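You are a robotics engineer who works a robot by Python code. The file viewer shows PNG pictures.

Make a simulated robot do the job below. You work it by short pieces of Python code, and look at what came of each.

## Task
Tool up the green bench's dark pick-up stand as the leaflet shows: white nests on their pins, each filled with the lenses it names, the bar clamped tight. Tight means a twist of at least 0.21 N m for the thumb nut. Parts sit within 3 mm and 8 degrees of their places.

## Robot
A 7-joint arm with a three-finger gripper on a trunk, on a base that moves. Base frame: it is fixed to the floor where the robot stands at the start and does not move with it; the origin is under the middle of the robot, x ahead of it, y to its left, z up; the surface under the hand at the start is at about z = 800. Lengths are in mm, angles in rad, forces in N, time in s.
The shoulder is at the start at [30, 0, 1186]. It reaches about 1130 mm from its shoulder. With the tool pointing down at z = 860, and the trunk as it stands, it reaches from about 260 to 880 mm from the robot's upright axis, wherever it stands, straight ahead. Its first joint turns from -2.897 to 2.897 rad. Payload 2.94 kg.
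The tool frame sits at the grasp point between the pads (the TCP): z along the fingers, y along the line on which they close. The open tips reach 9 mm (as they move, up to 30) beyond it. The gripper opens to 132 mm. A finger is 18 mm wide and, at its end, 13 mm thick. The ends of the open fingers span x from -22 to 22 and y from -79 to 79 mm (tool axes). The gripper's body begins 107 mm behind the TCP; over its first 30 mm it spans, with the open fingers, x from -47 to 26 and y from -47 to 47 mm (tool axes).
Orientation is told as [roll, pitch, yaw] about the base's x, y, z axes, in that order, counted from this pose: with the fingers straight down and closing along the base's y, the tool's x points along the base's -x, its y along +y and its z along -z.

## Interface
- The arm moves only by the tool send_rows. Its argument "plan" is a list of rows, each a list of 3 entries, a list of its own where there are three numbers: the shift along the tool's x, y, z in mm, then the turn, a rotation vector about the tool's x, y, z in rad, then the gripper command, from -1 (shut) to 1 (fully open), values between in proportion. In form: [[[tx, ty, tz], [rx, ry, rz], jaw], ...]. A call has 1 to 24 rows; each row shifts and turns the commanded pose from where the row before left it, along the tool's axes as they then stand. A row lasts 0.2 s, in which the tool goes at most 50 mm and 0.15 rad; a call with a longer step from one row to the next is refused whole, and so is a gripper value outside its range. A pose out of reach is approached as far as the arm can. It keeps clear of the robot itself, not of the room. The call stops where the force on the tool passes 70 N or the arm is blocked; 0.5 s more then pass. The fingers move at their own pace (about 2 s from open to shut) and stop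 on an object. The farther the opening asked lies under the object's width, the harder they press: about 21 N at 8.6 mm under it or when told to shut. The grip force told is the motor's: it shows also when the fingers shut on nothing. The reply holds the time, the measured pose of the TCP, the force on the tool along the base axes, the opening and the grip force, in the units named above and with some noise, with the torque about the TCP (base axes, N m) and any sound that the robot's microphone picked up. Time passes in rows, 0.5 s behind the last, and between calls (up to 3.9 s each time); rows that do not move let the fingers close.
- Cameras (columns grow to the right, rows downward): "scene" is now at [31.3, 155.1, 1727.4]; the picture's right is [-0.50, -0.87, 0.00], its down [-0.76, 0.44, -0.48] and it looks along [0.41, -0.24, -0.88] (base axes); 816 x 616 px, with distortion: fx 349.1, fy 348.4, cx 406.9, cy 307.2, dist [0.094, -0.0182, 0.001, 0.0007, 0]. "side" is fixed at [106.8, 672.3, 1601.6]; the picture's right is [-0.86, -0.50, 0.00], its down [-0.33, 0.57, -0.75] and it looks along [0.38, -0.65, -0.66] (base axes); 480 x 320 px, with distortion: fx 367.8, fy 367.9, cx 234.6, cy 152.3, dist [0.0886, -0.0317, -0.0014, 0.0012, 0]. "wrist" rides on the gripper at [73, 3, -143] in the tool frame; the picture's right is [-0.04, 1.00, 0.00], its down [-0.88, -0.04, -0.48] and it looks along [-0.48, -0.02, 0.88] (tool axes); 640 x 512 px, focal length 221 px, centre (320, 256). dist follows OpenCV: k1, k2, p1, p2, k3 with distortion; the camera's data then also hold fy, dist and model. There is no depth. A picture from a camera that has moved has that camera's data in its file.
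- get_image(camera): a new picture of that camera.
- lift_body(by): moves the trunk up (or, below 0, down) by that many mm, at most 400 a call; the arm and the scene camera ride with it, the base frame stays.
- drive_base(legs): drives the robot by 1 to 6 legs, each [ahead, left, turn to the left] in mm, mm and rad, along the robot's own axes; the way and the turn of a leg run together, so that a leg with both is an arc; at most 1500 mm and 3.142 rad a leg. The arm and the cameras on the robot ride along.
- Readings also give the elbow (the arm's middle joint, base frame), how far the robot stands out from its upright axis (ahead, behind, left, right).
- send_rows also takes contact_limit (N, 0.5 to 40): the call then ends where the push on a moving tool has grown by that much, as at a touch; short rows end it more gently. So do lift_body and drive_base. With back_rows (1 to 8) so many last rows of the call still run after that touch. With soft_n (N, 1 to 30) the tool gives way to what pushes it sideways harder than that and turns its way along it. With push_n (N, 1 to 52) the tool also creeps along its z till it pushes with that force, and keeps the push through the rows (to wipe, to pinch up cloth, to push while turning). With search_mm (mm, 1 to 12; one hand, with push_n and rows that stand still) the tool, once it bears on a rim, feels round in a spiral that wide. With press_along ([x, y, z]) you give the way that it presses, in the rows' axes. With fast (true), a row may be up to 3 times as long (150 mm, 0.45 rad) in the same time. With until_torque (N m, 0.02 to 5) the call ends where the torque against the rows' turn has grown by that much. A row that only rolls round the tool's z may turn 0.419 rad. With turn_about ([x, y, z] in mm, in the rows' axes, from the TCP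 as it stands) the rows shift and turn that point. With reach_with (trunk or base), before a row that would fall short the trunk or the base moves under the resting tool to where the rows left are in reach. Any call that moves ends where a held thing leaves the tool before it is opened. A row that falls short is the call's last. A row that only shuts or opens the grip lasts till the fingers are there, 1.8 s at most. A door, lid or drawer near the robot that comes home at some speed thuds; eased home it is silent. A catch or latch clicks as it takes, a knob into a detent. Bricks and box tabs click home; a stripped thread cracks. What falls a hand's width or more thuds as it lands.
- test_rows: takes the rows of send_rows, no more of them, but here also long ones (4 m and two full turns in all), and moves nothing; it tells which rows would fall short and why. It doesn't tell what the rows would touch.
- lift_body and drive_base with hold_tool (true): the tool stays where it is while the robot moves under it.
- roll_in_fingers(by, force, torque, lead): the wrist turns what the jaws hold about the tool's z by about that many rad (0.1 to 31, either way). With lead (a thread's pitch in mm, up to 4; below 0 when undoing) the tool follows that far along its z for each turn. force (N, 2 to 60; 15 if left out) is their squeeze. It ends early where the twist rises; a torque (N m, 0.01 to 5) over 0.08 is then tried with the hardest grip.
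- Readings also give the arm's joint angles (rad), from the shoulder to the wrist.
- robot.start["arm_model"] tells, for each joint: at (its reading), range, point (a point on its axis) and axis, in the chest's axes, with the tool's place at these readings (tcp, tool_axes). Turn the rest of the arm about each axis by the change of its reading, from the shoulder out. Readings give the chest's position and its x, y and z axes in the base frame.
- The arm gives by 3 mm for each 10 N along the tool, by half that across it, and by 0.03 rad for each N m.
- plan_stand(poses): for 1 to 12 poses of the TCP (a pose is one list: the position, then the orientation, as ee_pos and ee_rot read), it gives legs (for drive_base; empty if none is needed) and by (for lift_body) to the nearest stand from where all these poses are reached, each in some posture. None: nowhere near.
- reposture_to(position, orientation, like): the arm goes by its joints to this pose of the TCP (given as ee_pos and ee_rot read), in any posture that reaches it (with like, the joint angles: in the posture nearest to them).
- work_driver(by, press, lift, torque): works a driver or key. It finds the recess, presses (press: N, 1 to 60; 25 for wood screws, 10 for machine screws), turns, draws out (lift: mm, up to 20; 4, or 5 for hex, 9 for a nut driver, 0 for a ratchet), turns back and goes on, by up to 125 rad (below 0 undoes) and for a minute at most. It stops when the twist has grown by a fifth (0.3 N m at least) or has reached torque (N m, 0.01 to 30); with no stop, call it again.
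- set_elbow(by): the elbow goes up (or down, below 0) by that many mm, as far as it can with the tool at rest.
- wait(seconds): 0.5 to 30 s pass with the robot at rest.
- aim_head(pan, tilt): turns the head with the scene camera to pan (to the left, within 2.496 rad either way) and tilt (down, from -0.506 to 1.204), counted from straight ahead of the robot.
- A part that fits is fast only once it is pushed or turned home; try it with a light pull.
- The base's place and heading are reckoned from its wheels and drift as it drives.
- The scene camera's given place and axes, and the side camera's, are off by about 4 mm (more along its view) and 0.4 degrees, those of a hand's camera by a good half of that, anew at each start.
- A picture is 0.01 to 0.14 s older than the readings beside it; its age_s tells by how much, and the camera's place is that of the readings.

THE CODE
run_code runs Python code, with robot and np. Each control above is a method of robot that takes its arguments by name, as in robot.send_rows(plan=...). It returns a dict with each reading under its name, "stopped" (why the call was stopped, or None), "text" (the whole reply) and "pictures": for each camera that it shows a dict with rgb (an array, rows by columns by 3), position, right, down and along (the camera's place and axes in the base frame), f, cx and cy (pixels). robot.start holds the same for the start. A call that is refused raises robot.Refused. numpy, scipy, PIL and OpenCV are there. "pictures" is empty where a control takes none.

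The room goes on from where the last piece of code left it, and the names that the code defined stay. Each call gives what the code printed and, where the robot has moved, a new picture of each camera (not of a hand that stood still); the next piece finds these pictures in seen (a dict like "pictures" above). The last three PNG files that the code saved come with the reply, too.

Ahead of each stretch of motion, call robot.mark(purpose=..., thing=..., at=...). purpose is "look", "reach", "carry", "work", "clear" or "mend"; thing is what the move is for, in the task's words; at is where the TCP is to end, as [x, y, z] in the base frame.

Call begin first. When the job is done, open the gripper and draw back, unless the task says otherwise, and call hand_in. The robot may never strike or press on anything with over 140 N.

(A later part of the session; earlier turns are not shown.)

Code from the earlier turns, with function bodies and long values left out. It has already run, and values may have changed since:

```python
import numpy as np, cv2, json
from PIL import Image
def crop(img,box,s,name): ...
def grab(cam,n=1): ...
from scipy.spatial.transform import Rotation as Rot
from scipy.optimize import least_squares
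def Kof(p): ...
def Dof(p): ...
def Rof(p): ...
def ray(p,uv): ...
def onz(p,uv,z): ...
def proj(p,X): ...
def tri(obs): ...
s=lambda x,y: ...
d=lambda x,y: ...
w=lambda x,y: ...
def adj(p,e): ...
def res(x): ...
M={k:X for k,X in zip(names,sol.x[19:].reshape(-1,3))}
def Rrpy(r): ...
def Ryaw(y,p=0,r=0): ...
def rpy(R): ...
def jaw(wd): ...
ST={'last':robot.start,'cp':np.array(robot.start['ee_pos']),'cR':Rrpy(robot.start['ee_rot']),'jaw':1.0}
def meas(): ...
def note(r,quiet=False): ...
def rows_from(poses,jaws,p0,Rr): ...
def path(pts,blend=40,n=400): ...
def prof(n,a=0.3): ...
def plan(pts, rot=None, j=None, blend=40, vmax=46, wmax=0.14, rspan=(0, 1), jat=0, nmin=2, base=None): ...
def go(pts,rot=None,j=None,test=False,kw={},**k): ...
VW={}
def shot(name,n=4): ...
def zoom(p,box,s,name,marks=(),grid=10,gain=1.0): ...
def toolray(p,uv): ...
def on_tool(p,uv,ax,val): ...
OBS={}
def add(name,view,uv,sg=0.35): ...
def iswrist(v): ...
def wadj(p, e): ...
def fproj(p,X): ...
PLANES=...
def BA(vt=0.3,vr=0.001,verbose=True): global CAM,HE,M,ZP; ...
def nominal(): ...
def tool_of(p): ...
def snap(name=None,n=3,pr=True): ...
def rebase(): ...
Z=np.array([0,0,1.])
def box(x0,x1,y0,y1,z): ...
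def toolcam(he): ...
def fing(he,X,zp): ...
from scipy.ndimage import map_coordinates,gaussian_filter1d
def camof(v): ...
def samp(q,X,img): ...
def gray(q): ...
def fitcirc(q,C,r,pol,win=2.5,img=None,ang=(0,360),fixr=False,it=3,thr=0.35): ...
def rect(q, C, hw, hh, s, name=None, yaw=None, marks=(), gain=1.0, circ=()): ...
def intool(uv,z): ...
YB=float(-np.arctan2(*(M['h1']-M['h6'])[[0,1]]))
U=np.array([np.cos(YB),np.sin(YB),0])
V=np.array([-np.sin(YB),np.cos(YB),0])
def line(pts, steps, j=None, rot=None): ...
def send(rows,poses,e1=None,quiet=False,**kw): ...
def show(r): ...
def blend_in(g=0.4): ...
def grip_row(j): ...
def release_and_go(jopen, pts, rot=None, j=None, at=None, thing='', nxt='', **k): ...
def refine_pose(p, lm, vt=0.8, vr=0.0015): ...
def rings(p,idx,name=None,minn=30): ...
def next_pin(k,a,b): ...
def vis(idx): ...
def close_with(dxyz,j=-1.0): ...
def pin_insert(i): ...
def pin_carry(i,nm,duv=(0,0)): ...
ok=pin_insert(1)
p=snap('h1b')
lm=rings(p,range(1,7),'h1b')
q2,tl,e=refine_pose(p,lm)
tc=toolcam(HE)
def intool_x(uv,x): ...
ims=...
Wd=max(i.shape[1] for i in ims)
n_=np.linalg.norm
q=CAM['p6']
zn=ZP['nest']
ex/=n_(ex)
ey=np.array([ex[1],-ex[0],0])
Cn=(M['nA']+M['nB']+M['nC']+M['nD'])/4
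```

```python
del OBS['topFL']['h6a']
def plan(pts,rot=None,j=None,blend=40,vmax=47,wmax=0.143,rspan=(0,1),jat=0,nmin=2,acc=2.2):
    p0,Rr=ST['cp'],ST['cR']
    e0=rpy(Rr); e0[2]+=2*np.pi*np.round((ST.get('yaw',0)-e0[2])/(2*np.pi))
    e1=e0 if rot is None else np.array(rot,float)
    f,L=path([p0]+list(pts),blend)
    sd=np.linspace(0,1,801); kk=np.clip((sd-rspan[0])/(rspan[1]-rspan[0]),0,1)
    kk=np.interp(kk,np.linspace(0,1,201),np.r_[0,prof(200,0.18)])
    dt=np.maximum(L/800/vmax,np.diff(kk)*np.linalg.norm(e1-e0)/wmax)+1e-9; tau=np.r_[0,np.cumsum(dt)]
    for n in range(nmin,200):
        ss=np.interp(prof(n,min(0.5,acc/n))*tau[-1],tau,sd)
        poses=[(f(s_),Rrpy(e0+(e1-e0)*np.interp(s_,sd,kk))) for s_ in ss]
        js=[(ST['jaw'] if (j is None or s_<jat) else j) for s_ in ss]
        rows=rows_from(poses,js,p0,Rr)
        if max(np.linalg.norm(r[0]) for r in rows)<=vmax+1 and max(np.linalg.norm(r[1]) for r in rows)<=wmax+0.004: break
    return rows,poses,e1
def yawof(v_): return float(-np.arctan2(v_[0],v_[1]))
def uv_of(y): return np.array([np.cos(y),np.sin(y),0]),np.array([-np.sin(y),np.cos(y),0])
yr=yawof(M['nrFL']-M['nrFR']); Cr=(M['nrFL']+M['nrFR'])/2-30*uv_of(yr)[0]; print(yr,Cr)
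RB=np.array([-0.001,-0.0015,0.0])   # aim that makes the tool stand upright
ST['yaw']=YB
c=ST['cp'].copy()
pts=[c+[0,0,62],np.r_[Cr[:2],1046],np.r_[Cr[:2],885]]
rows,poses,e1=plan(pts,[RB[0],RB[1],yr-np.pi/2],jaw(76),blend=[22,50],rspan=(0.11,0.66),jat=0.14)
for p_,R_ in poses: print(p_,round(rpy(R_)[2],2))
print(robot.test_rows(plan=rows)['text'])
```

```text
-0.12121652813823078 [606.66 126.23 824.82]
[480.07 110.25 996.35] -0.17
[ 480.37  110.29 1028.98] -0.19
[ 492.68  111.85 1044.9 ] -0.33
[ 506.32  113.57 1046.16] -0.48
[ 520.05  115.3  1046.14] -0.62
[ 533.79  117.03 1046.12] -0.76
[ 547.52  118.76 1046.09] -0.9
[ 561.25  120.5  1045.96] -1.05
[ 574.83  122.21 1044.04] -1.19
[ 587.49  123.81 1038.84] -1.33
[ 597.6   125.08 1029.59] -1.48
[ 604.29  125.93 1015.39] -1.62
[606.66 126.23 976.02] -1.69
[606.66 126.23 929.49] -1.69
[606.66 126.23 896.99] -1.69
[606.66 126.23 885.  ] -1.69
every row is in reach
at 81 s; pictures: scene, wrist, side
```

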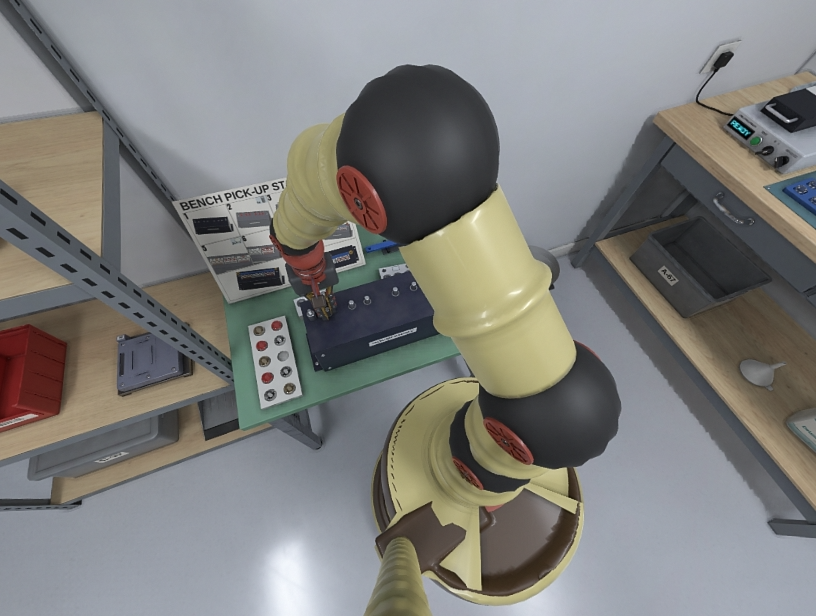

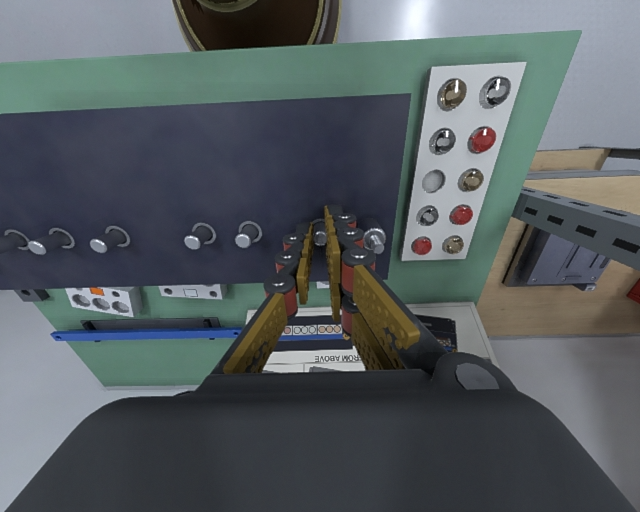

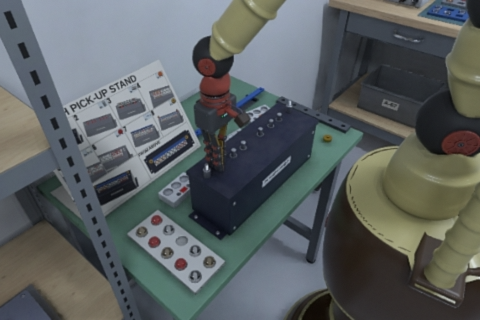

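```python
release_and_go(jaw(18.5),pts,[RB[0],RB[1],yr-np.pi/2],jaw(76),at=np.r_[Cr[:2],835],thing='sixth pin',nxt='red nest',blend=[22,50],rspan=(0.13,0.66),jat=0.18)
p=snap('r1'); q=wadj(p,HE)
zoom(p,(220,130,420,300),7,'a.png',marks=[fproj(q,M[k])[0] for k in('nrFR','nrFL')],gain=1.2)
zoom(p,(380,60,640,400),4,'b.png',gain=1.2,grid=20)
```

```text
t 82.2 pos [480.1, 107.9, 983.8] rot [-0.008, 0.001, -0.173] F [1.6, 0.3, -0.3] T [0.0, -0.01, 0.03] w 17.9 ff 0.1 
   > mean force: [1.09, -0.33, -0.7]
t 85.7 pos [604.6, 126.3, 885.7] rot [-0.004, -0.002, -1.694] F [0.5, 0.1, -0.8] T [0.03, -0.04, -0.02] w 75.5 ff 0.0 
tool [604.18 126.12 886.71] rpy mrad [   -4.34    -1.03 -1695.91] | aim off [-2.48 -0.11  1.71] [-3.34  0.47 -3.9 ]
at 86 s; pictures: scene, wrist, side, a.png, b.png
```

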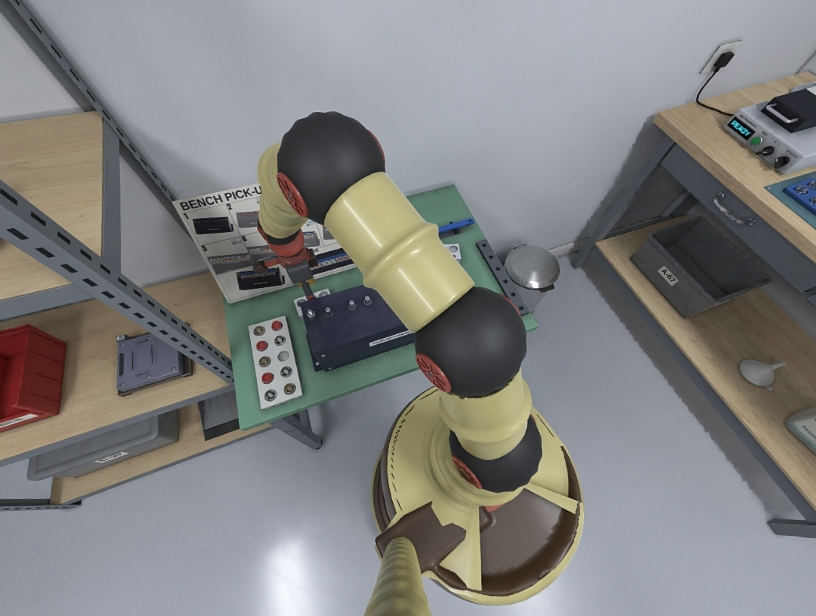

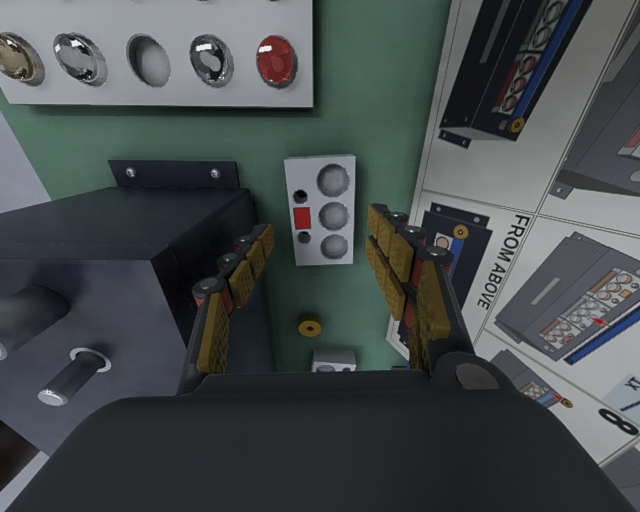

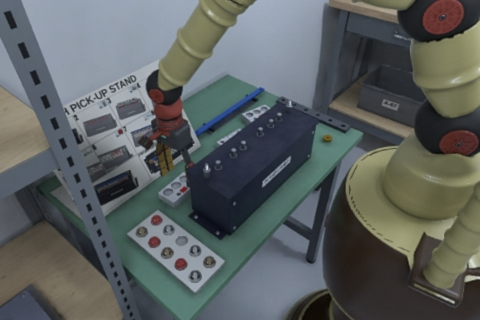

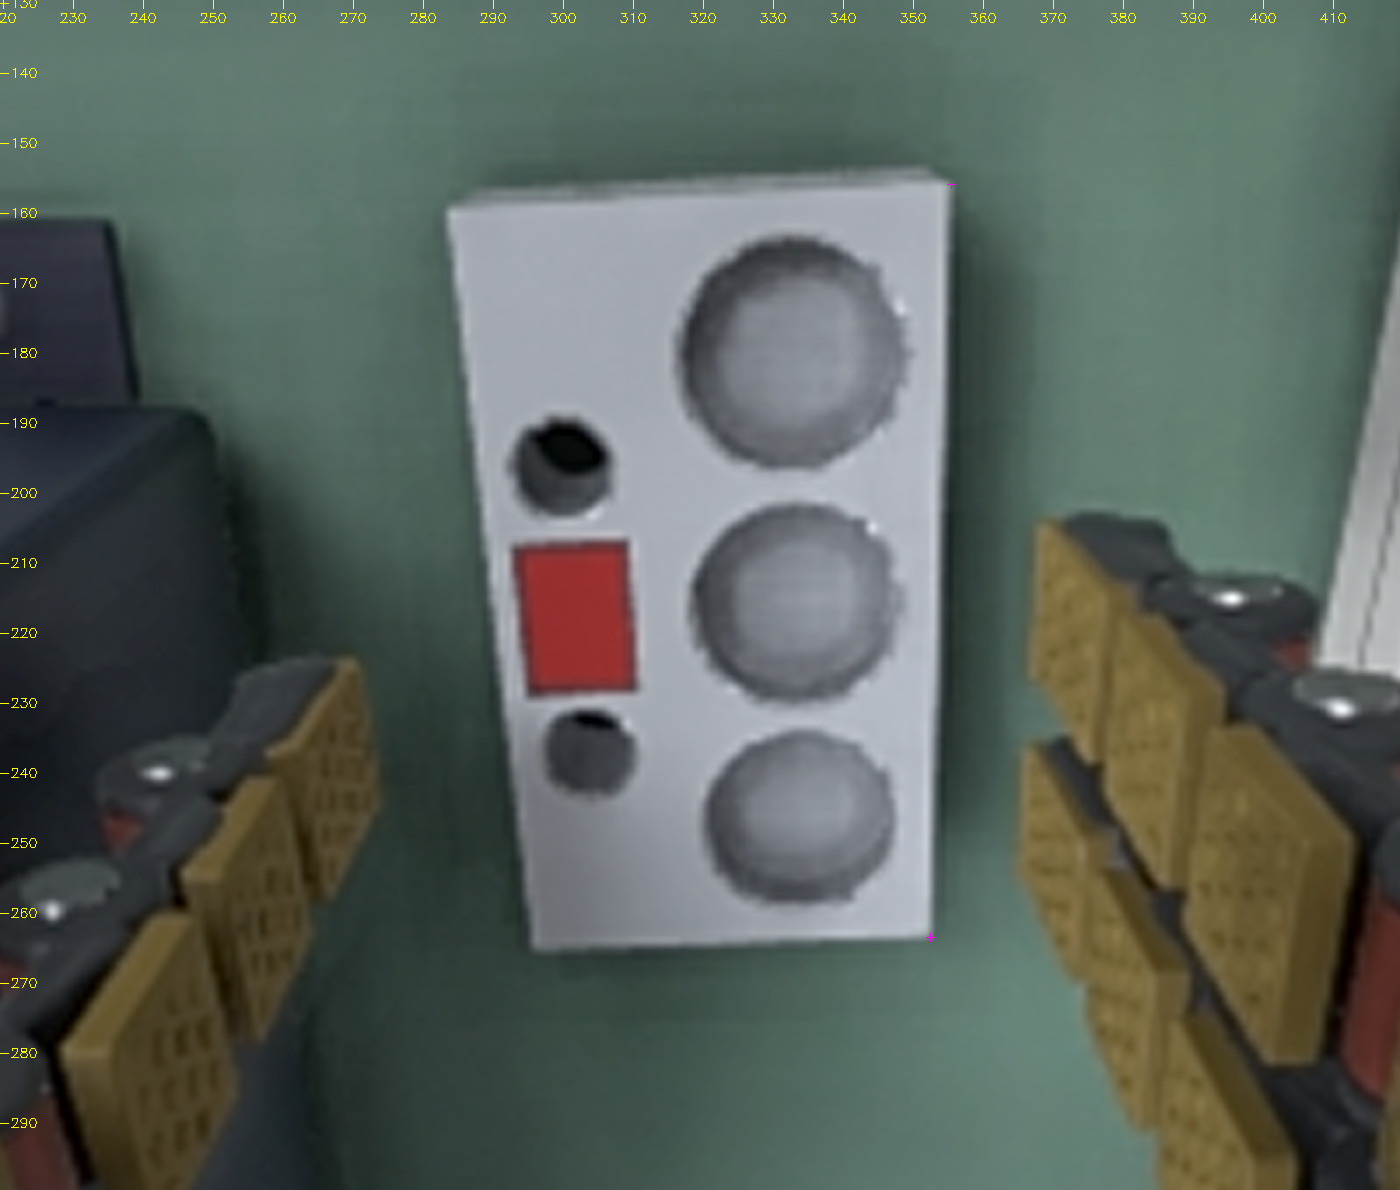

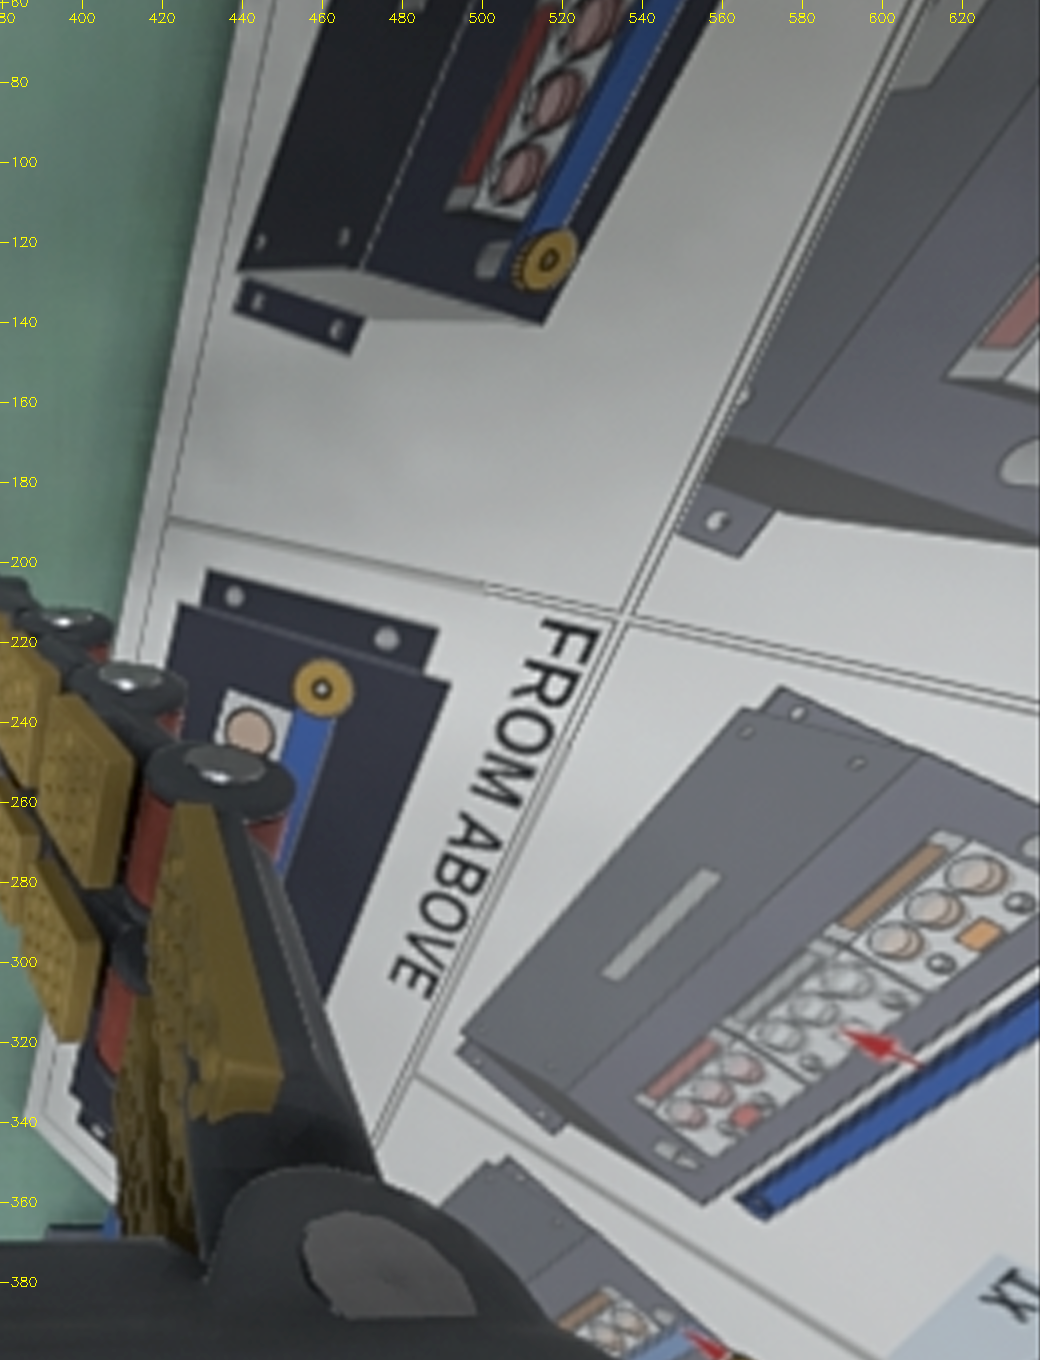

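```python
def rect_model(hu,hv,step=2.0,inset=3):
    P_=[];N_=[]
    for sgn in (1,-1):
        for b in np.arange(-hv+inset,hv-inset+.01,step): P_.append([sgn*hu,b,0]);N_.append([sgn,0,0])
        for a in np.arange(-hu+inset,hu-inset+.01,step): P_.append([a,sgn*hv,0]);N_.append([0,sgn,0])
    return np.array(P_,float),np.array(N_,float)
def fit_model(q,P_,N_,t0,Rm,pol=-1,free=(0,1,5),img=None,wins=(3,1.5,1.0),mask=None,prior=None,thr=0.25):
    # edge fit; pol=-1: brighter inside. free: which of (x,y,z,rx,ry,rz) may change
    img=gray(q) if img is None else img; t=np.array(t0,float); R=Rm.copy(); free=list(free); tot=np.zeros(6)
    for win in wins:
        ss=np.arange(-win,win+.01,0.1); X=P_@R.T+t; Nw=N_@R.T
        I=samp(q,X[:,None,:]+Nw[:,None,:]*ss[None,:,None],img)
        g=gaussian_filter1d(I,3,axis=1,order=1,mode='nearest')*np.reshape(pol,(-1,1)); i=g.argmax(1); gm=g.max(1)
        ok=(i>1)&(i<len(ss)-2)&(gm>thr*np.percentile(gm,85)); uv=fproj(q,X+Nw*ss[i][:,None])
        ok&=(uv[:,0]>2)&(uv[:,0]<637)&(uv[:,1]>2)&(uv[:,1]<368)
        if mask is not None: ok&=mask(uv)
        T_=np.cross([0,0,1.],N_)@R.T; tg=fproj(q,X+T_)-fproj(q,X); nn=np.c_[tg[:,1],-tg[:,0]]; nn/=np.linalg.norm(nn,axis=1)[:,None]
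        def pose(x):
            e=np.zeros(6); e[free]=x; return t+e[:3],Rot.from_rotvec(e[3:]).as_matrix()@R,e
        def res(x):
            t1,R1,e=pose(x); r=((fproj(q,P_[ok]@R1.T+t1)-uv[ok])*nn[ok]).sum(1)
            return r if prior is None else np.r_[r,(tot+e)/np.array(prior)*0.2]
        so=least_squares(res,np.zeros(len(free)),loss='cauchy',f_scale=0.3,x_scale=np.array([1,1,1,.01,.01,.01])[free]); t,R,e=pose(so.x); tot+=e
    r=so.fun[:ok.sum()]
    return t,R,(int((abs(r)<0.5).sum()),len(P_),round(float(np.median(abs(r))),2))
def Rz(a): return Rot.from_rotvec([0,0,a]).as_matrix()
NP,NN=rect_model(30.1,52.1)
def outline(q,t,R,hu=30,hv=52): return fproj(q,np.array([[hu,hv,0],[hu,-hv,0],[-hu,-hv,0],[-hu,hv,0]])@R.T+t)
q=wadj(VW['r1'],HE)
for fr in ((0,1,5),(0,1,2,5)):
    t,R,info=fit_model(q,NP,NN,Cr,Rz(yr),free=fr); print(t,Rot.from_matrix(R).as_rotvec()[2],info)
Cr2,yr2=t,Rot.from_matrix(R).as_rotvec()[2]
v='r1'
add('nrFL',v,(355.6,155.6),.3); add('nrFR',v,(352.4,263.4),.3)
print('nut2',onz(q,(309.8,327.3),814.5))
zoom(VW[v],(280,305,370,380),12,'a.png',gain=1.3); zoom(VW[v],(0,0,330,200),4.5,'b.png',grid=20)
```

```text
[606.38 126.48 824.82] -0.1206198664322467 (156, 156, 0.11)
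[606.37 126.43 824.63] -0.1207542305604604 (156, 156, 0.11)
nut2 [565.41 -24.35 814.5 ]
at 86 s; pictures: a.png, b.png
```

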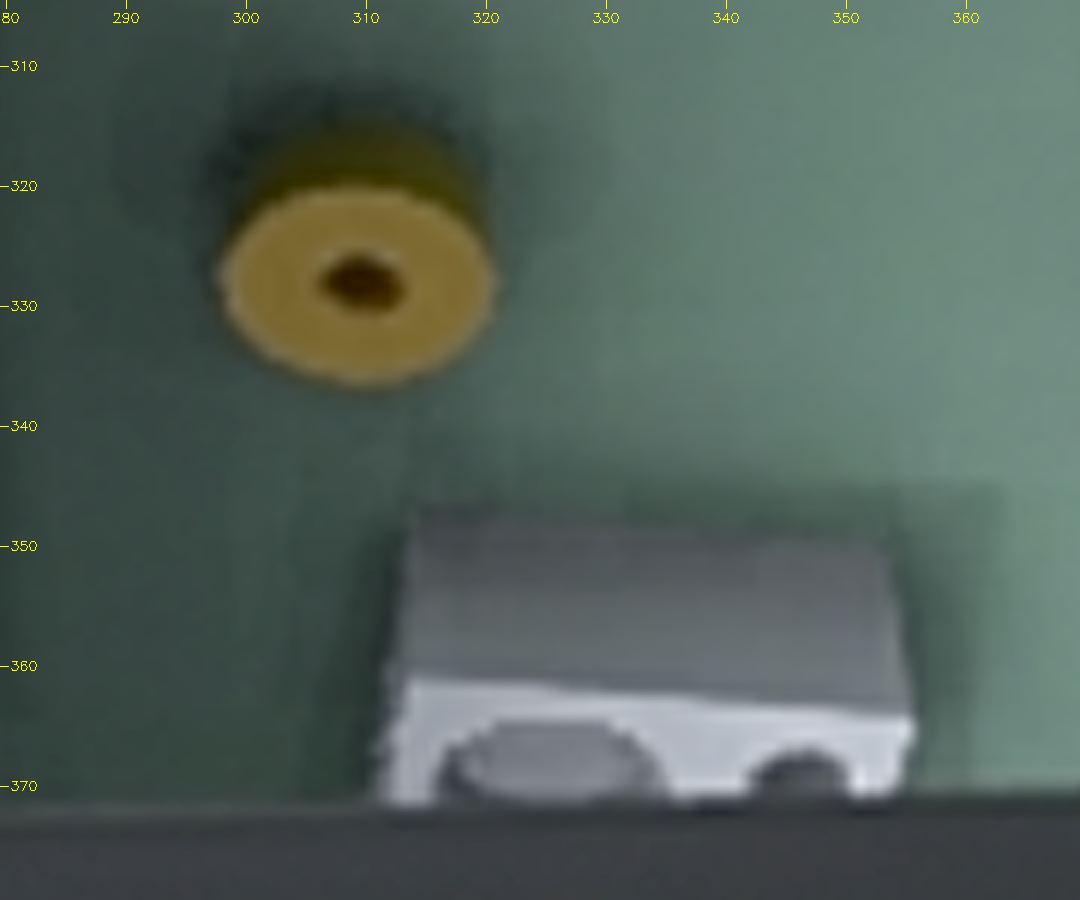

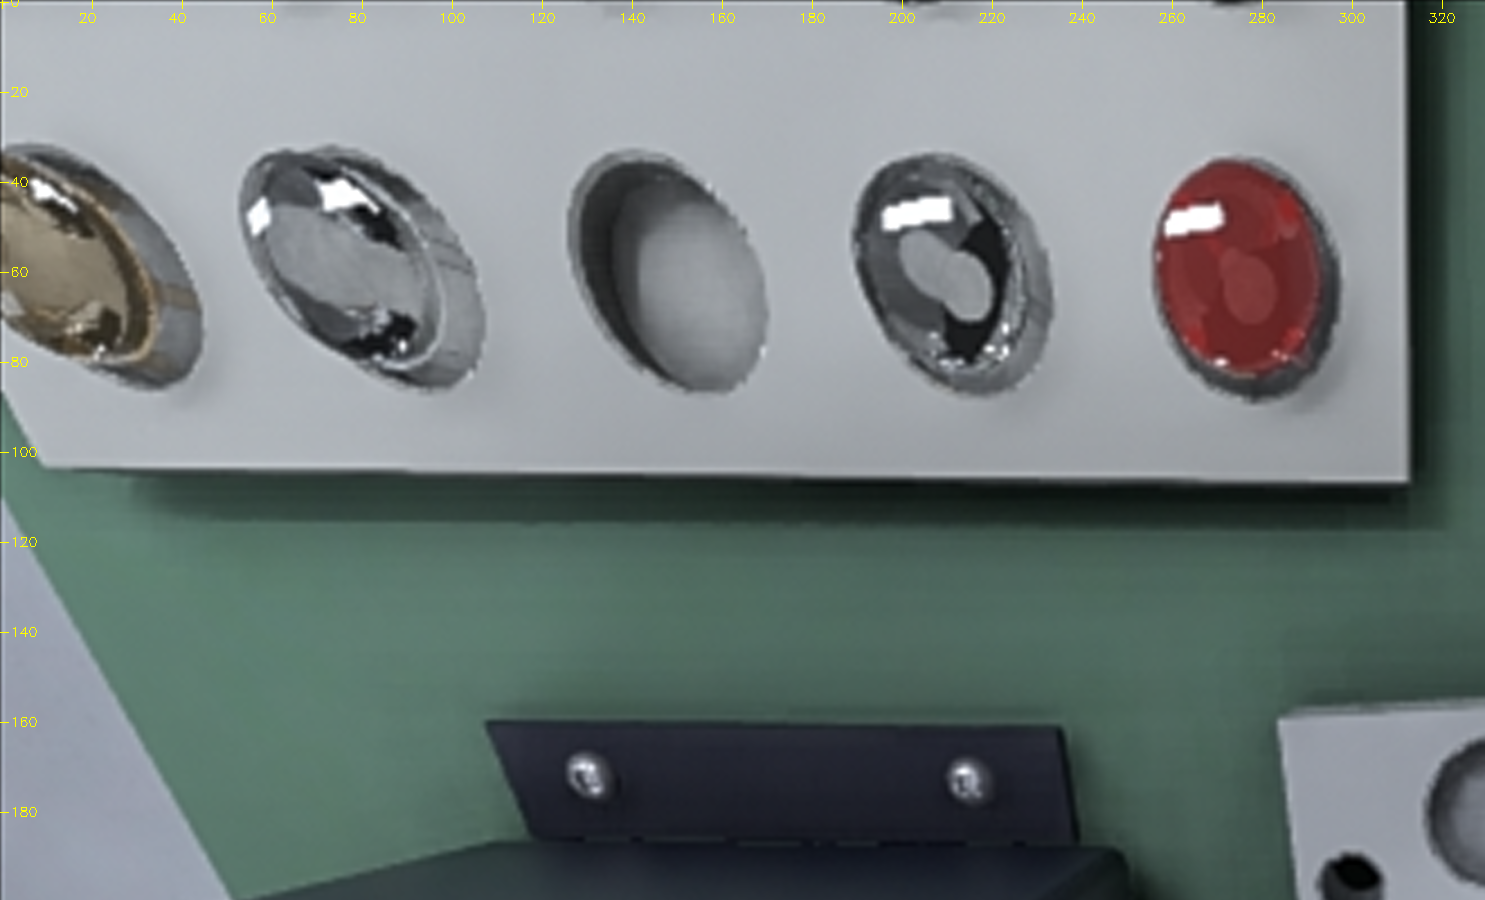

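```python
def upright(y):
    u_,v_=uv_of(y); w_=np.array([-0.0005,-0.0028,0]); return [float(w_@u_),float(w_@v_),float(y+0.001)]
M['nut2']=onz(wadj(VW['r1'],HE),(309.6,328.1),814.5)
def nest_in_tool(p,t0,Rm,free=(0,1,2,3,4,5)):
    tc=dict(toolcam(HE)); tc['flt']=p['flt']; tc['rgb']=p['rgb']
    t,R,info=fit_model(tc,NP,NN,t0,Rm,free=free,prior=[3,3,1.5,.01,.01,.05],mask=lambda uv:~(((uv[:,0]<300)&(uv[:,1]>218))|((uv[:,0]>340)&(uv[:,1]>200))))
    return t,R,info,tc
rebase()
tgt=np.r_[Cr2[:2],835.2]
robot.mark(purpose='reach',thing='red nest',at=tgt.tolist())
rows,poses,e1=plan([np.r_[Cr2[:2],862],tgt],upright(yr2-np.pi/2),None,blend=10,vmax=25,rspan=(0,0.5))
rows.append(grip_row(-1)); poses.append(poses[-1])
send(rows,poses,e1)
p=snap('r2')
tl=p['tool']; t0=tl[1].T@(Cr2-tl[0]); Rm=tl[1].T@Rz(yr2)
t,R,info,tc=nest_in_tool(p,t0,Rm); print(t0,t,Rot.from_matrix(R@Rm.T).as_rotvec()*1000,info)
zoom(p,(230,130,410,320),6,'a.png',marks=[outline(tc,t,R)],gain=1.2)
```

```text
t 87.8 pos [606.1, 127.4, 833.0] rot [0.002, -0.002, -1.697] F [0.1, 1.1, -0.5] T [0.02, -0.08, 0.01] w 59.9 ff 20.9 
tool [607.11 127.52 834.06] rpy mrad [    1.74    -1.62 -1695.44] | aim off [ 0.74  1.08 -1.14] [-1.1  -1.46 -4.89]
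[-1.15 -0.62  9.44] [-1.13  0.06  9.87] [-0.89  1.41  2.46] (70, 156, 0.15)
at 88 s; pictures: scene, wrist, side, a.png
```

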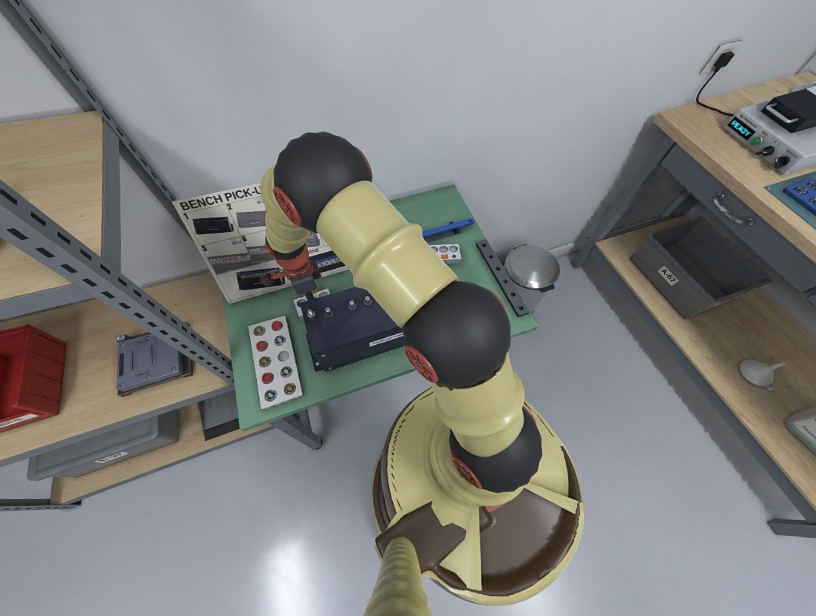

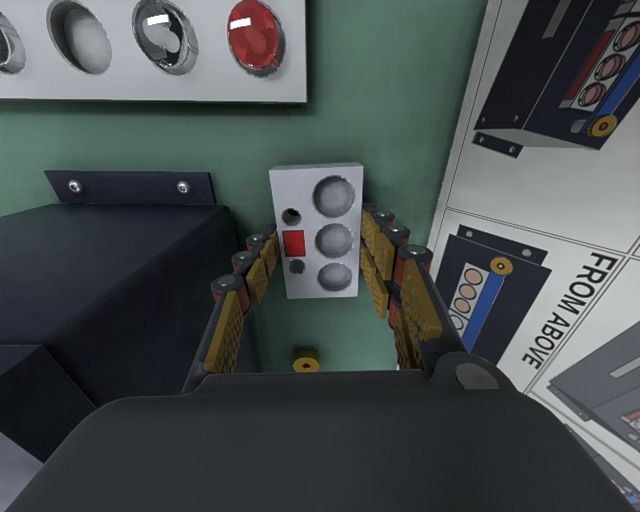

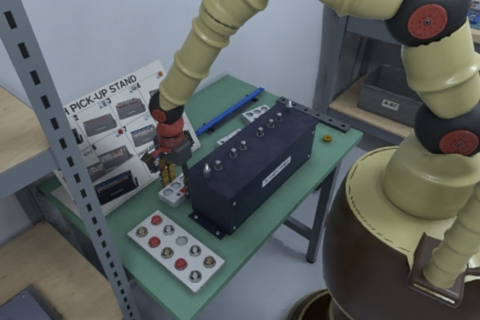

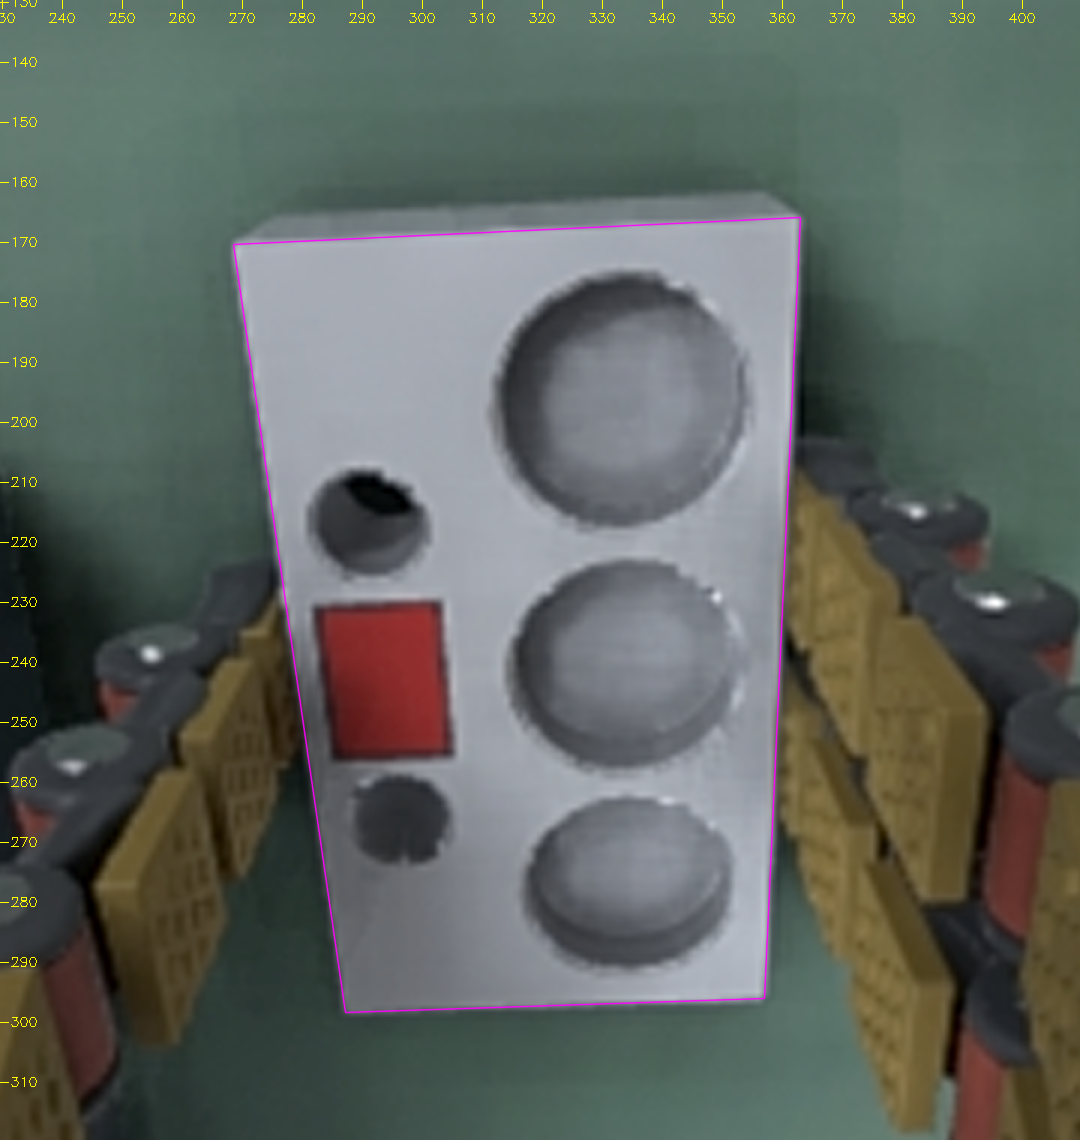

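```python
NT=(t.copy(),R.copy())   # nest top in tool frame
def nest_goal(a,b,flip):
    mid=(M['h%d'%a]+M['h%d'%b])/2
    C=mid-19.1*U; C[2]=mid[2]+26
    return C,Rz(YB+(np.pi if flip else 0))
def tool_for(C,Rn,NT):
    Rt=Rn@NT[1].T; return C-Rt@NT[0],Rt
Cg,Rg=nest_goal(5,6,True); tg,Rt=tool_for(Cg,Rg,NT); print(tg,rpy(Rt))
blend_in(0.4); c=ST['cp'].copy()
pts=[np.r_[c[:2],1050],np.r_[tg[:2],1050],np.r_[tg[:2],1032]]
kw=dict(blend=[45,16],rspan=(0.03,1.0),wmax=0.1455,acc=1.2)
rows,poses,e1=plan(pts,upright(rpy(Rt)[2]),None,**kw)
print(len(rows))
for p_,R_ in poses: print(p_,round(rpy(R_)[2],2))
print(robot.test_rows(plan=rows[:24])['text'])
```

```text
[ 417.63 -129.22  985.5 ] [ 0.   -0.    1.39]
23
[606.46 126.84 855.76] -1.69
[606.46 126.84 900.72] -1.58
[606.46 126.84 929.3 ] -1.43
[606.46 126.84 950.6 ] -1.28
[606.46 126.84 970.98] -1.14
[606.46 126.84 991.36] -0.99
[ 606.28  126.6  1011.72] -0.84
[ 603.09  122.28 1031.22] -0.69
[ 594.49  110.6  1045.05] -0.54
[ 582.81   94.78 1049.83] -0.4
[ 570.72   78.38 1050.  ] -0.25
[ 558.63   61.98 1050.  ] -0.1
[ 546.53   45.58 1050.  ] 0.05
[ 534.44   29.18 1050.  ] 0.2
[ 522.34   12.78 1050.  ] 0.34
[ 510.25   -3.62 1050.  ] 0.49
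[ 498.15  -20.02 1050.  ] 0.64
[ 486.06  -36.42 1050.  ] 0.79
[ 473.96  -52.82 1050.  ] 0.94
[ 461.75  -69.39 1050.  ] 1.09
[ 446.71  -89.78 1050.  ] 1.23
[ 422.92 -122.03 1048.97] 1.37
[ 417.63 -129.22 1032.  ] 1.39
every row is in reach
at 88 s; pictures: scene, wrist, side
```

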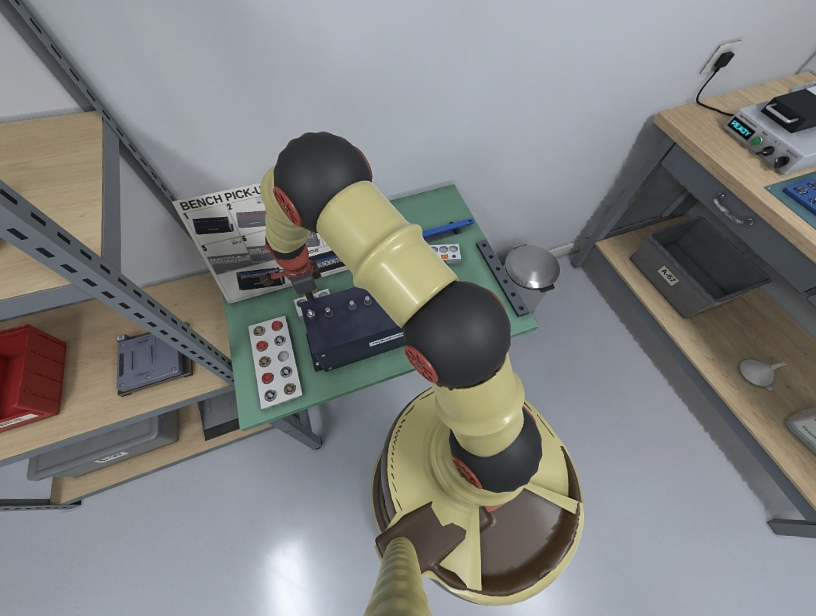

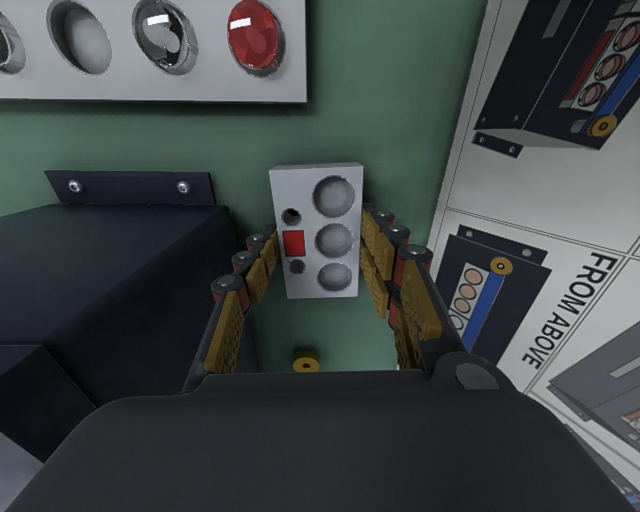

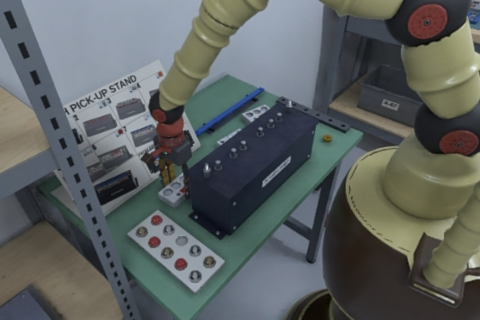

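```python
kw=dict(blend=[60,16],rspan=(0.04,1.0),wmax=0.1455,acc=1.8)
rows,poses,e1=plan(pts,upright(rpy(Rt)[2]),None,**kw); print(len(rows))
if len(rows)>24:
    kw['acc']=1.2; rows,poses,e1=plan(pts,upright(rpy(Rt)[2]),None,**kw); print(len(rows))
robot.mark(purpose='carry',thing='red nest',at=tg.tolist())
send(rows,poses,e1)
p=snap('r3'); q=wadj(p,HE)
t,R,info,tc=nest_in_tool(p,*NT); print(NT[0],t,Rot.from_matrix(R@NT[1].T).as_rotvec()*1000,info)
zoom(p,(180,90,460,370),5,'a.png',marks=[outline(tc,t,R)]+[fproj(q,M[k])[0] for k in M if k[0]=='h' or k[:3] in('top','stu')],gain=1.3)
```

```text
24
t 93.9 pos [418.4, -129.4, 1030.1] rot [-0.004, -0.003, 1.386] F [-0.4, 0.4, -1.7] T [-0.06, 0.0, 0.01] w 59.9 ff 21.0 
tool [ 418.7  -128.54 1028.64] rpy mrad [  -6.37   -1.25 1385.31] | aim off [ 1.08  0.67 -3.36] [-3.52 -1.24 -5.23]
[-1.13  0.06  9.87] [1.36 0.04 8.39] [ -2.38 -33.    -0.14] (70, 156, 0.11)
at 94 s; pictures: scene, wrist, side, a.png
```

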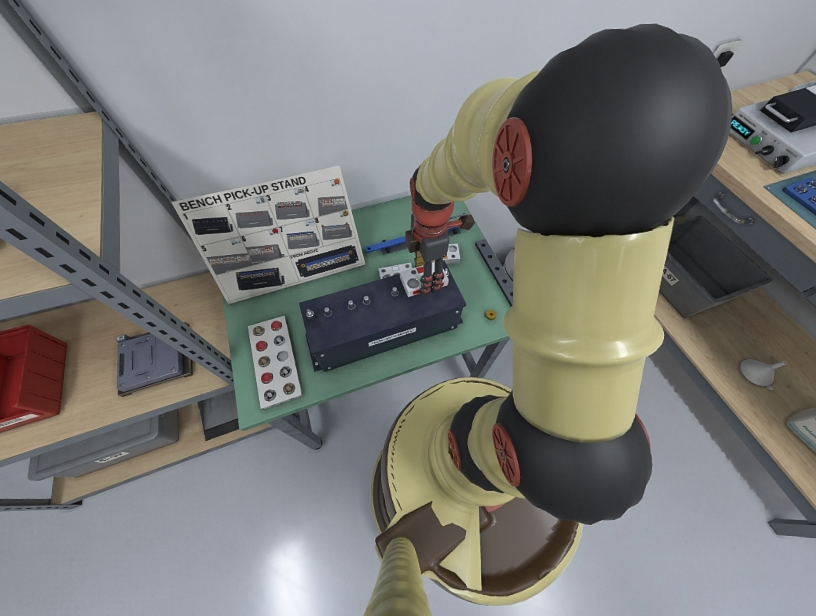

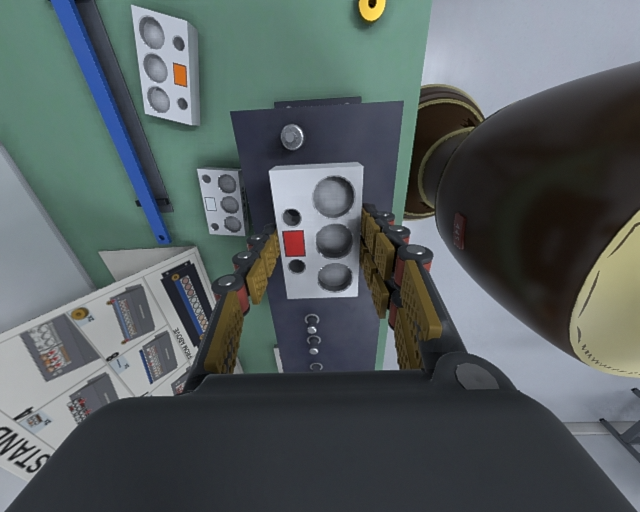

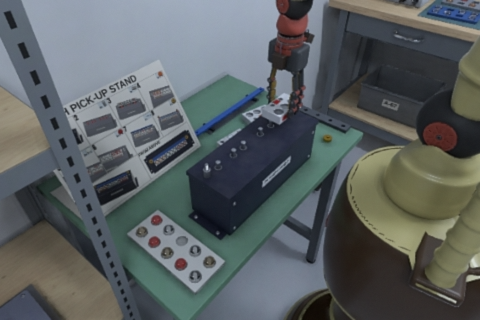

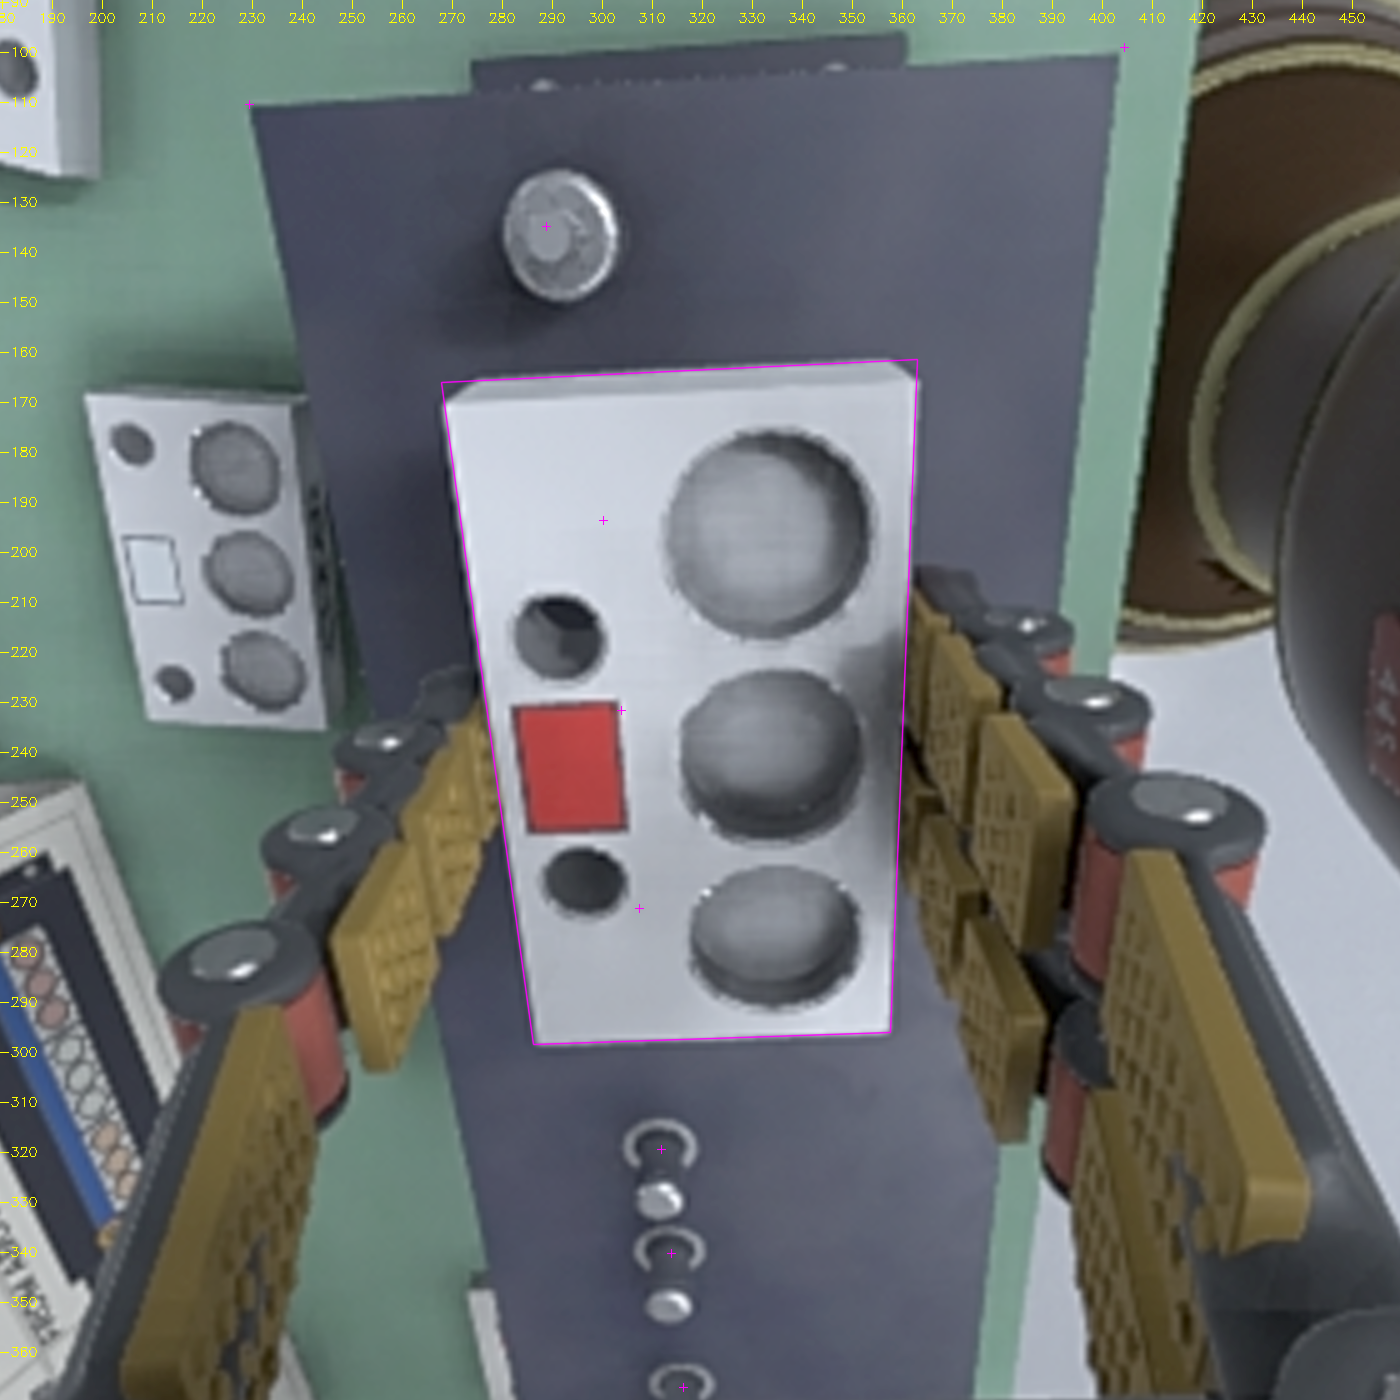

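```python
HV=np.array([138,78,38,-38,-88,-128.])
Hh=np.array([M['h%d'%i] for i in range(1,7)])
so=least_squares(lambda x:(np.c_[x[0]-HV*np.sin(x[2]),x[1]+HV*np.cos(x[2])]-Hh[:,:2]).ravel(),[455,-25,YB]); print(so.x,so.fun.round(2))
O=np.r_[so.x[:2],ZP['stand']]; YB=float(so.x[2]); U,V=uv_of(YB)
def SW(u_,v_,z_=0): return O+u_*U+v_*V+z_*Z
def WS(X): d_=np.array(X)-O; return np.array([d_@U,d_@V,d_[2]])
for k in ('topNL','topNR','topFL','topFR','studL','studR','postL'): print(k,WS(M[k]))
def ring_model(vs,r=9.87,n=36):
    th=np.linspace(0,2*np.pi,n,endpoint=False); e=np.c_[np.cos(th),np.sin(th),0*th]
    return np.vstack([np.array([0,v_,0])+r*e for v_ in vs]),np.vstack([e]*len(vs))
RP,RN=ring_model(HV)
def edge_off(q,t,R,P_,N_,pol,win=3):
    ss=np.arange(-win,win+.01,0.1); X=P_@R.T+t; I=samp(q,X[:,None,:]+(N_@R.T)[:,None,:]*ss[None,:,None],gray(q))
    g=gaussian_filter1d(I,3,axis=1,order=1,mode='nearest')*pol; i=g.argmax(1); uv=fproj(q,X)
    ok=(i>1)&(i<len(ss)-2)&(g.max(1)>0.4*np.percentile(g.max(1),85))&(uv[:,0]>3)&(uv[:,0]<636)&(uv[:,1]>3)&(uv[:,1]<368)
    return (round(float(np.median(ss[i][ok])),2),int(ok.sum())) if ok.sum()>5 else None
b=np.arange(-190,191,4.); a=np.arange(-95,40,3.)
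E={'front':(np.c_[-100+0*b,b,0*b],[-1,0,0]),'back':(np.c_[52+0*b,b,0*b],[1,0,0]),'left':(np.c_[a,200+0*a,0*a],[0,1,0]),'right':(np.c_[a,-200+0*a,0*a],[0,-1,0])}
E['front'][0][:,0]=WS(M['topNL'])[0].round(); E['back'][0][:,0]=WS(M['topFL'])[0].round()
print(E['front'][0][0],E['back'][0][0])
for v in ('h6a','h6b','h5a','h4a','h3a','h2a','h1a','h1b'):
    q=CAM[v]; t,R,info=fit_model(q,RP,RN,O,Rz(YB),free=(0,1,2,5),wins=(1.5,1,1))
    print(v,(t-O).round(2),info,{k:edge_off(q,t,R,e[0],np.tile(e[1],(len(e[0]),1)),1) for k,e in E.items()})
```

```text
[455.58 -25.14  -0.18] [ 0.03  0.07 -0.02 -0.05 -0.01 -0.05 -0.02 -0.03  0.02 -0.01  0.    0.06]
topNL [-91.03 199.38  -0.12]
topNR [ -91.5  -199.34   -0.32]
topFL [ 53.25 199.35  -0.32]
topFR [  52.44 -199.17    0.27]
studL [  0.72 178.01  38.11]
studR [   0.18 -178.57   38.83]
postL [ -1.44 177.43  26.51]
[ -91. -190.   -0.] [  53. -190.   -0.]
h6a [-0.13 -0.12  0.42] (194, 216, 0.1) {'front': (0.3, 57), 'back': (0.1, 69), 'left': None, 'right': (-0.5, 43)}
h6b [-0.15 -0.12  0.4 ] (156, 216, 0.11) {'front': (0.3, 64), 'back': (0.0, 58), 'left': None, 'right': (-0.6, 43)}
h5a [-0.07 -0.04  0.34] (190, 216, 0.1) {'front': (0.4, 81), 'back': (0.0, 67), 'left': (-0.8, 14), 'right': (-0.3, 38)}
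h4a [-0.03  0.06  0.16] (182, 216, 0.1) {'front': (0.4, 93), 'back': (0.2, 70), 'left': (-0.65, 36), 'right': (-0.5, 40)}
h3a [-0.19 -0.06  0.46] (171, 216, 0.1) {'front': (0.4, 93), 'back': (0.1, 74), 'left': (-0.55, 40), 'right': (-1.6, 19)}
h2a [ 0.04  0.05 -0.  ] (165, 216, 0.1) {'front': (0.3, 88), 'back': (0.1, 61), 'left': (-0.5, 33), 'right': (-0.6, 28)}
h1a [ 0.08 -0.22 -0.29] (159, 216, 0.1) {'front': (0.3, 75), 'back': (0.1, 60), 'left': (-0.3, 43), 'right': None}
h1b [ 0.11 -0.22 -0.19] (147, 216, 0.11) {'front': (0.3, 66), 'back': (0.0, 55), 'left': (-0.5, 43), 'right': None}
at 94 s; pictures: none, as the robot has not moved
```

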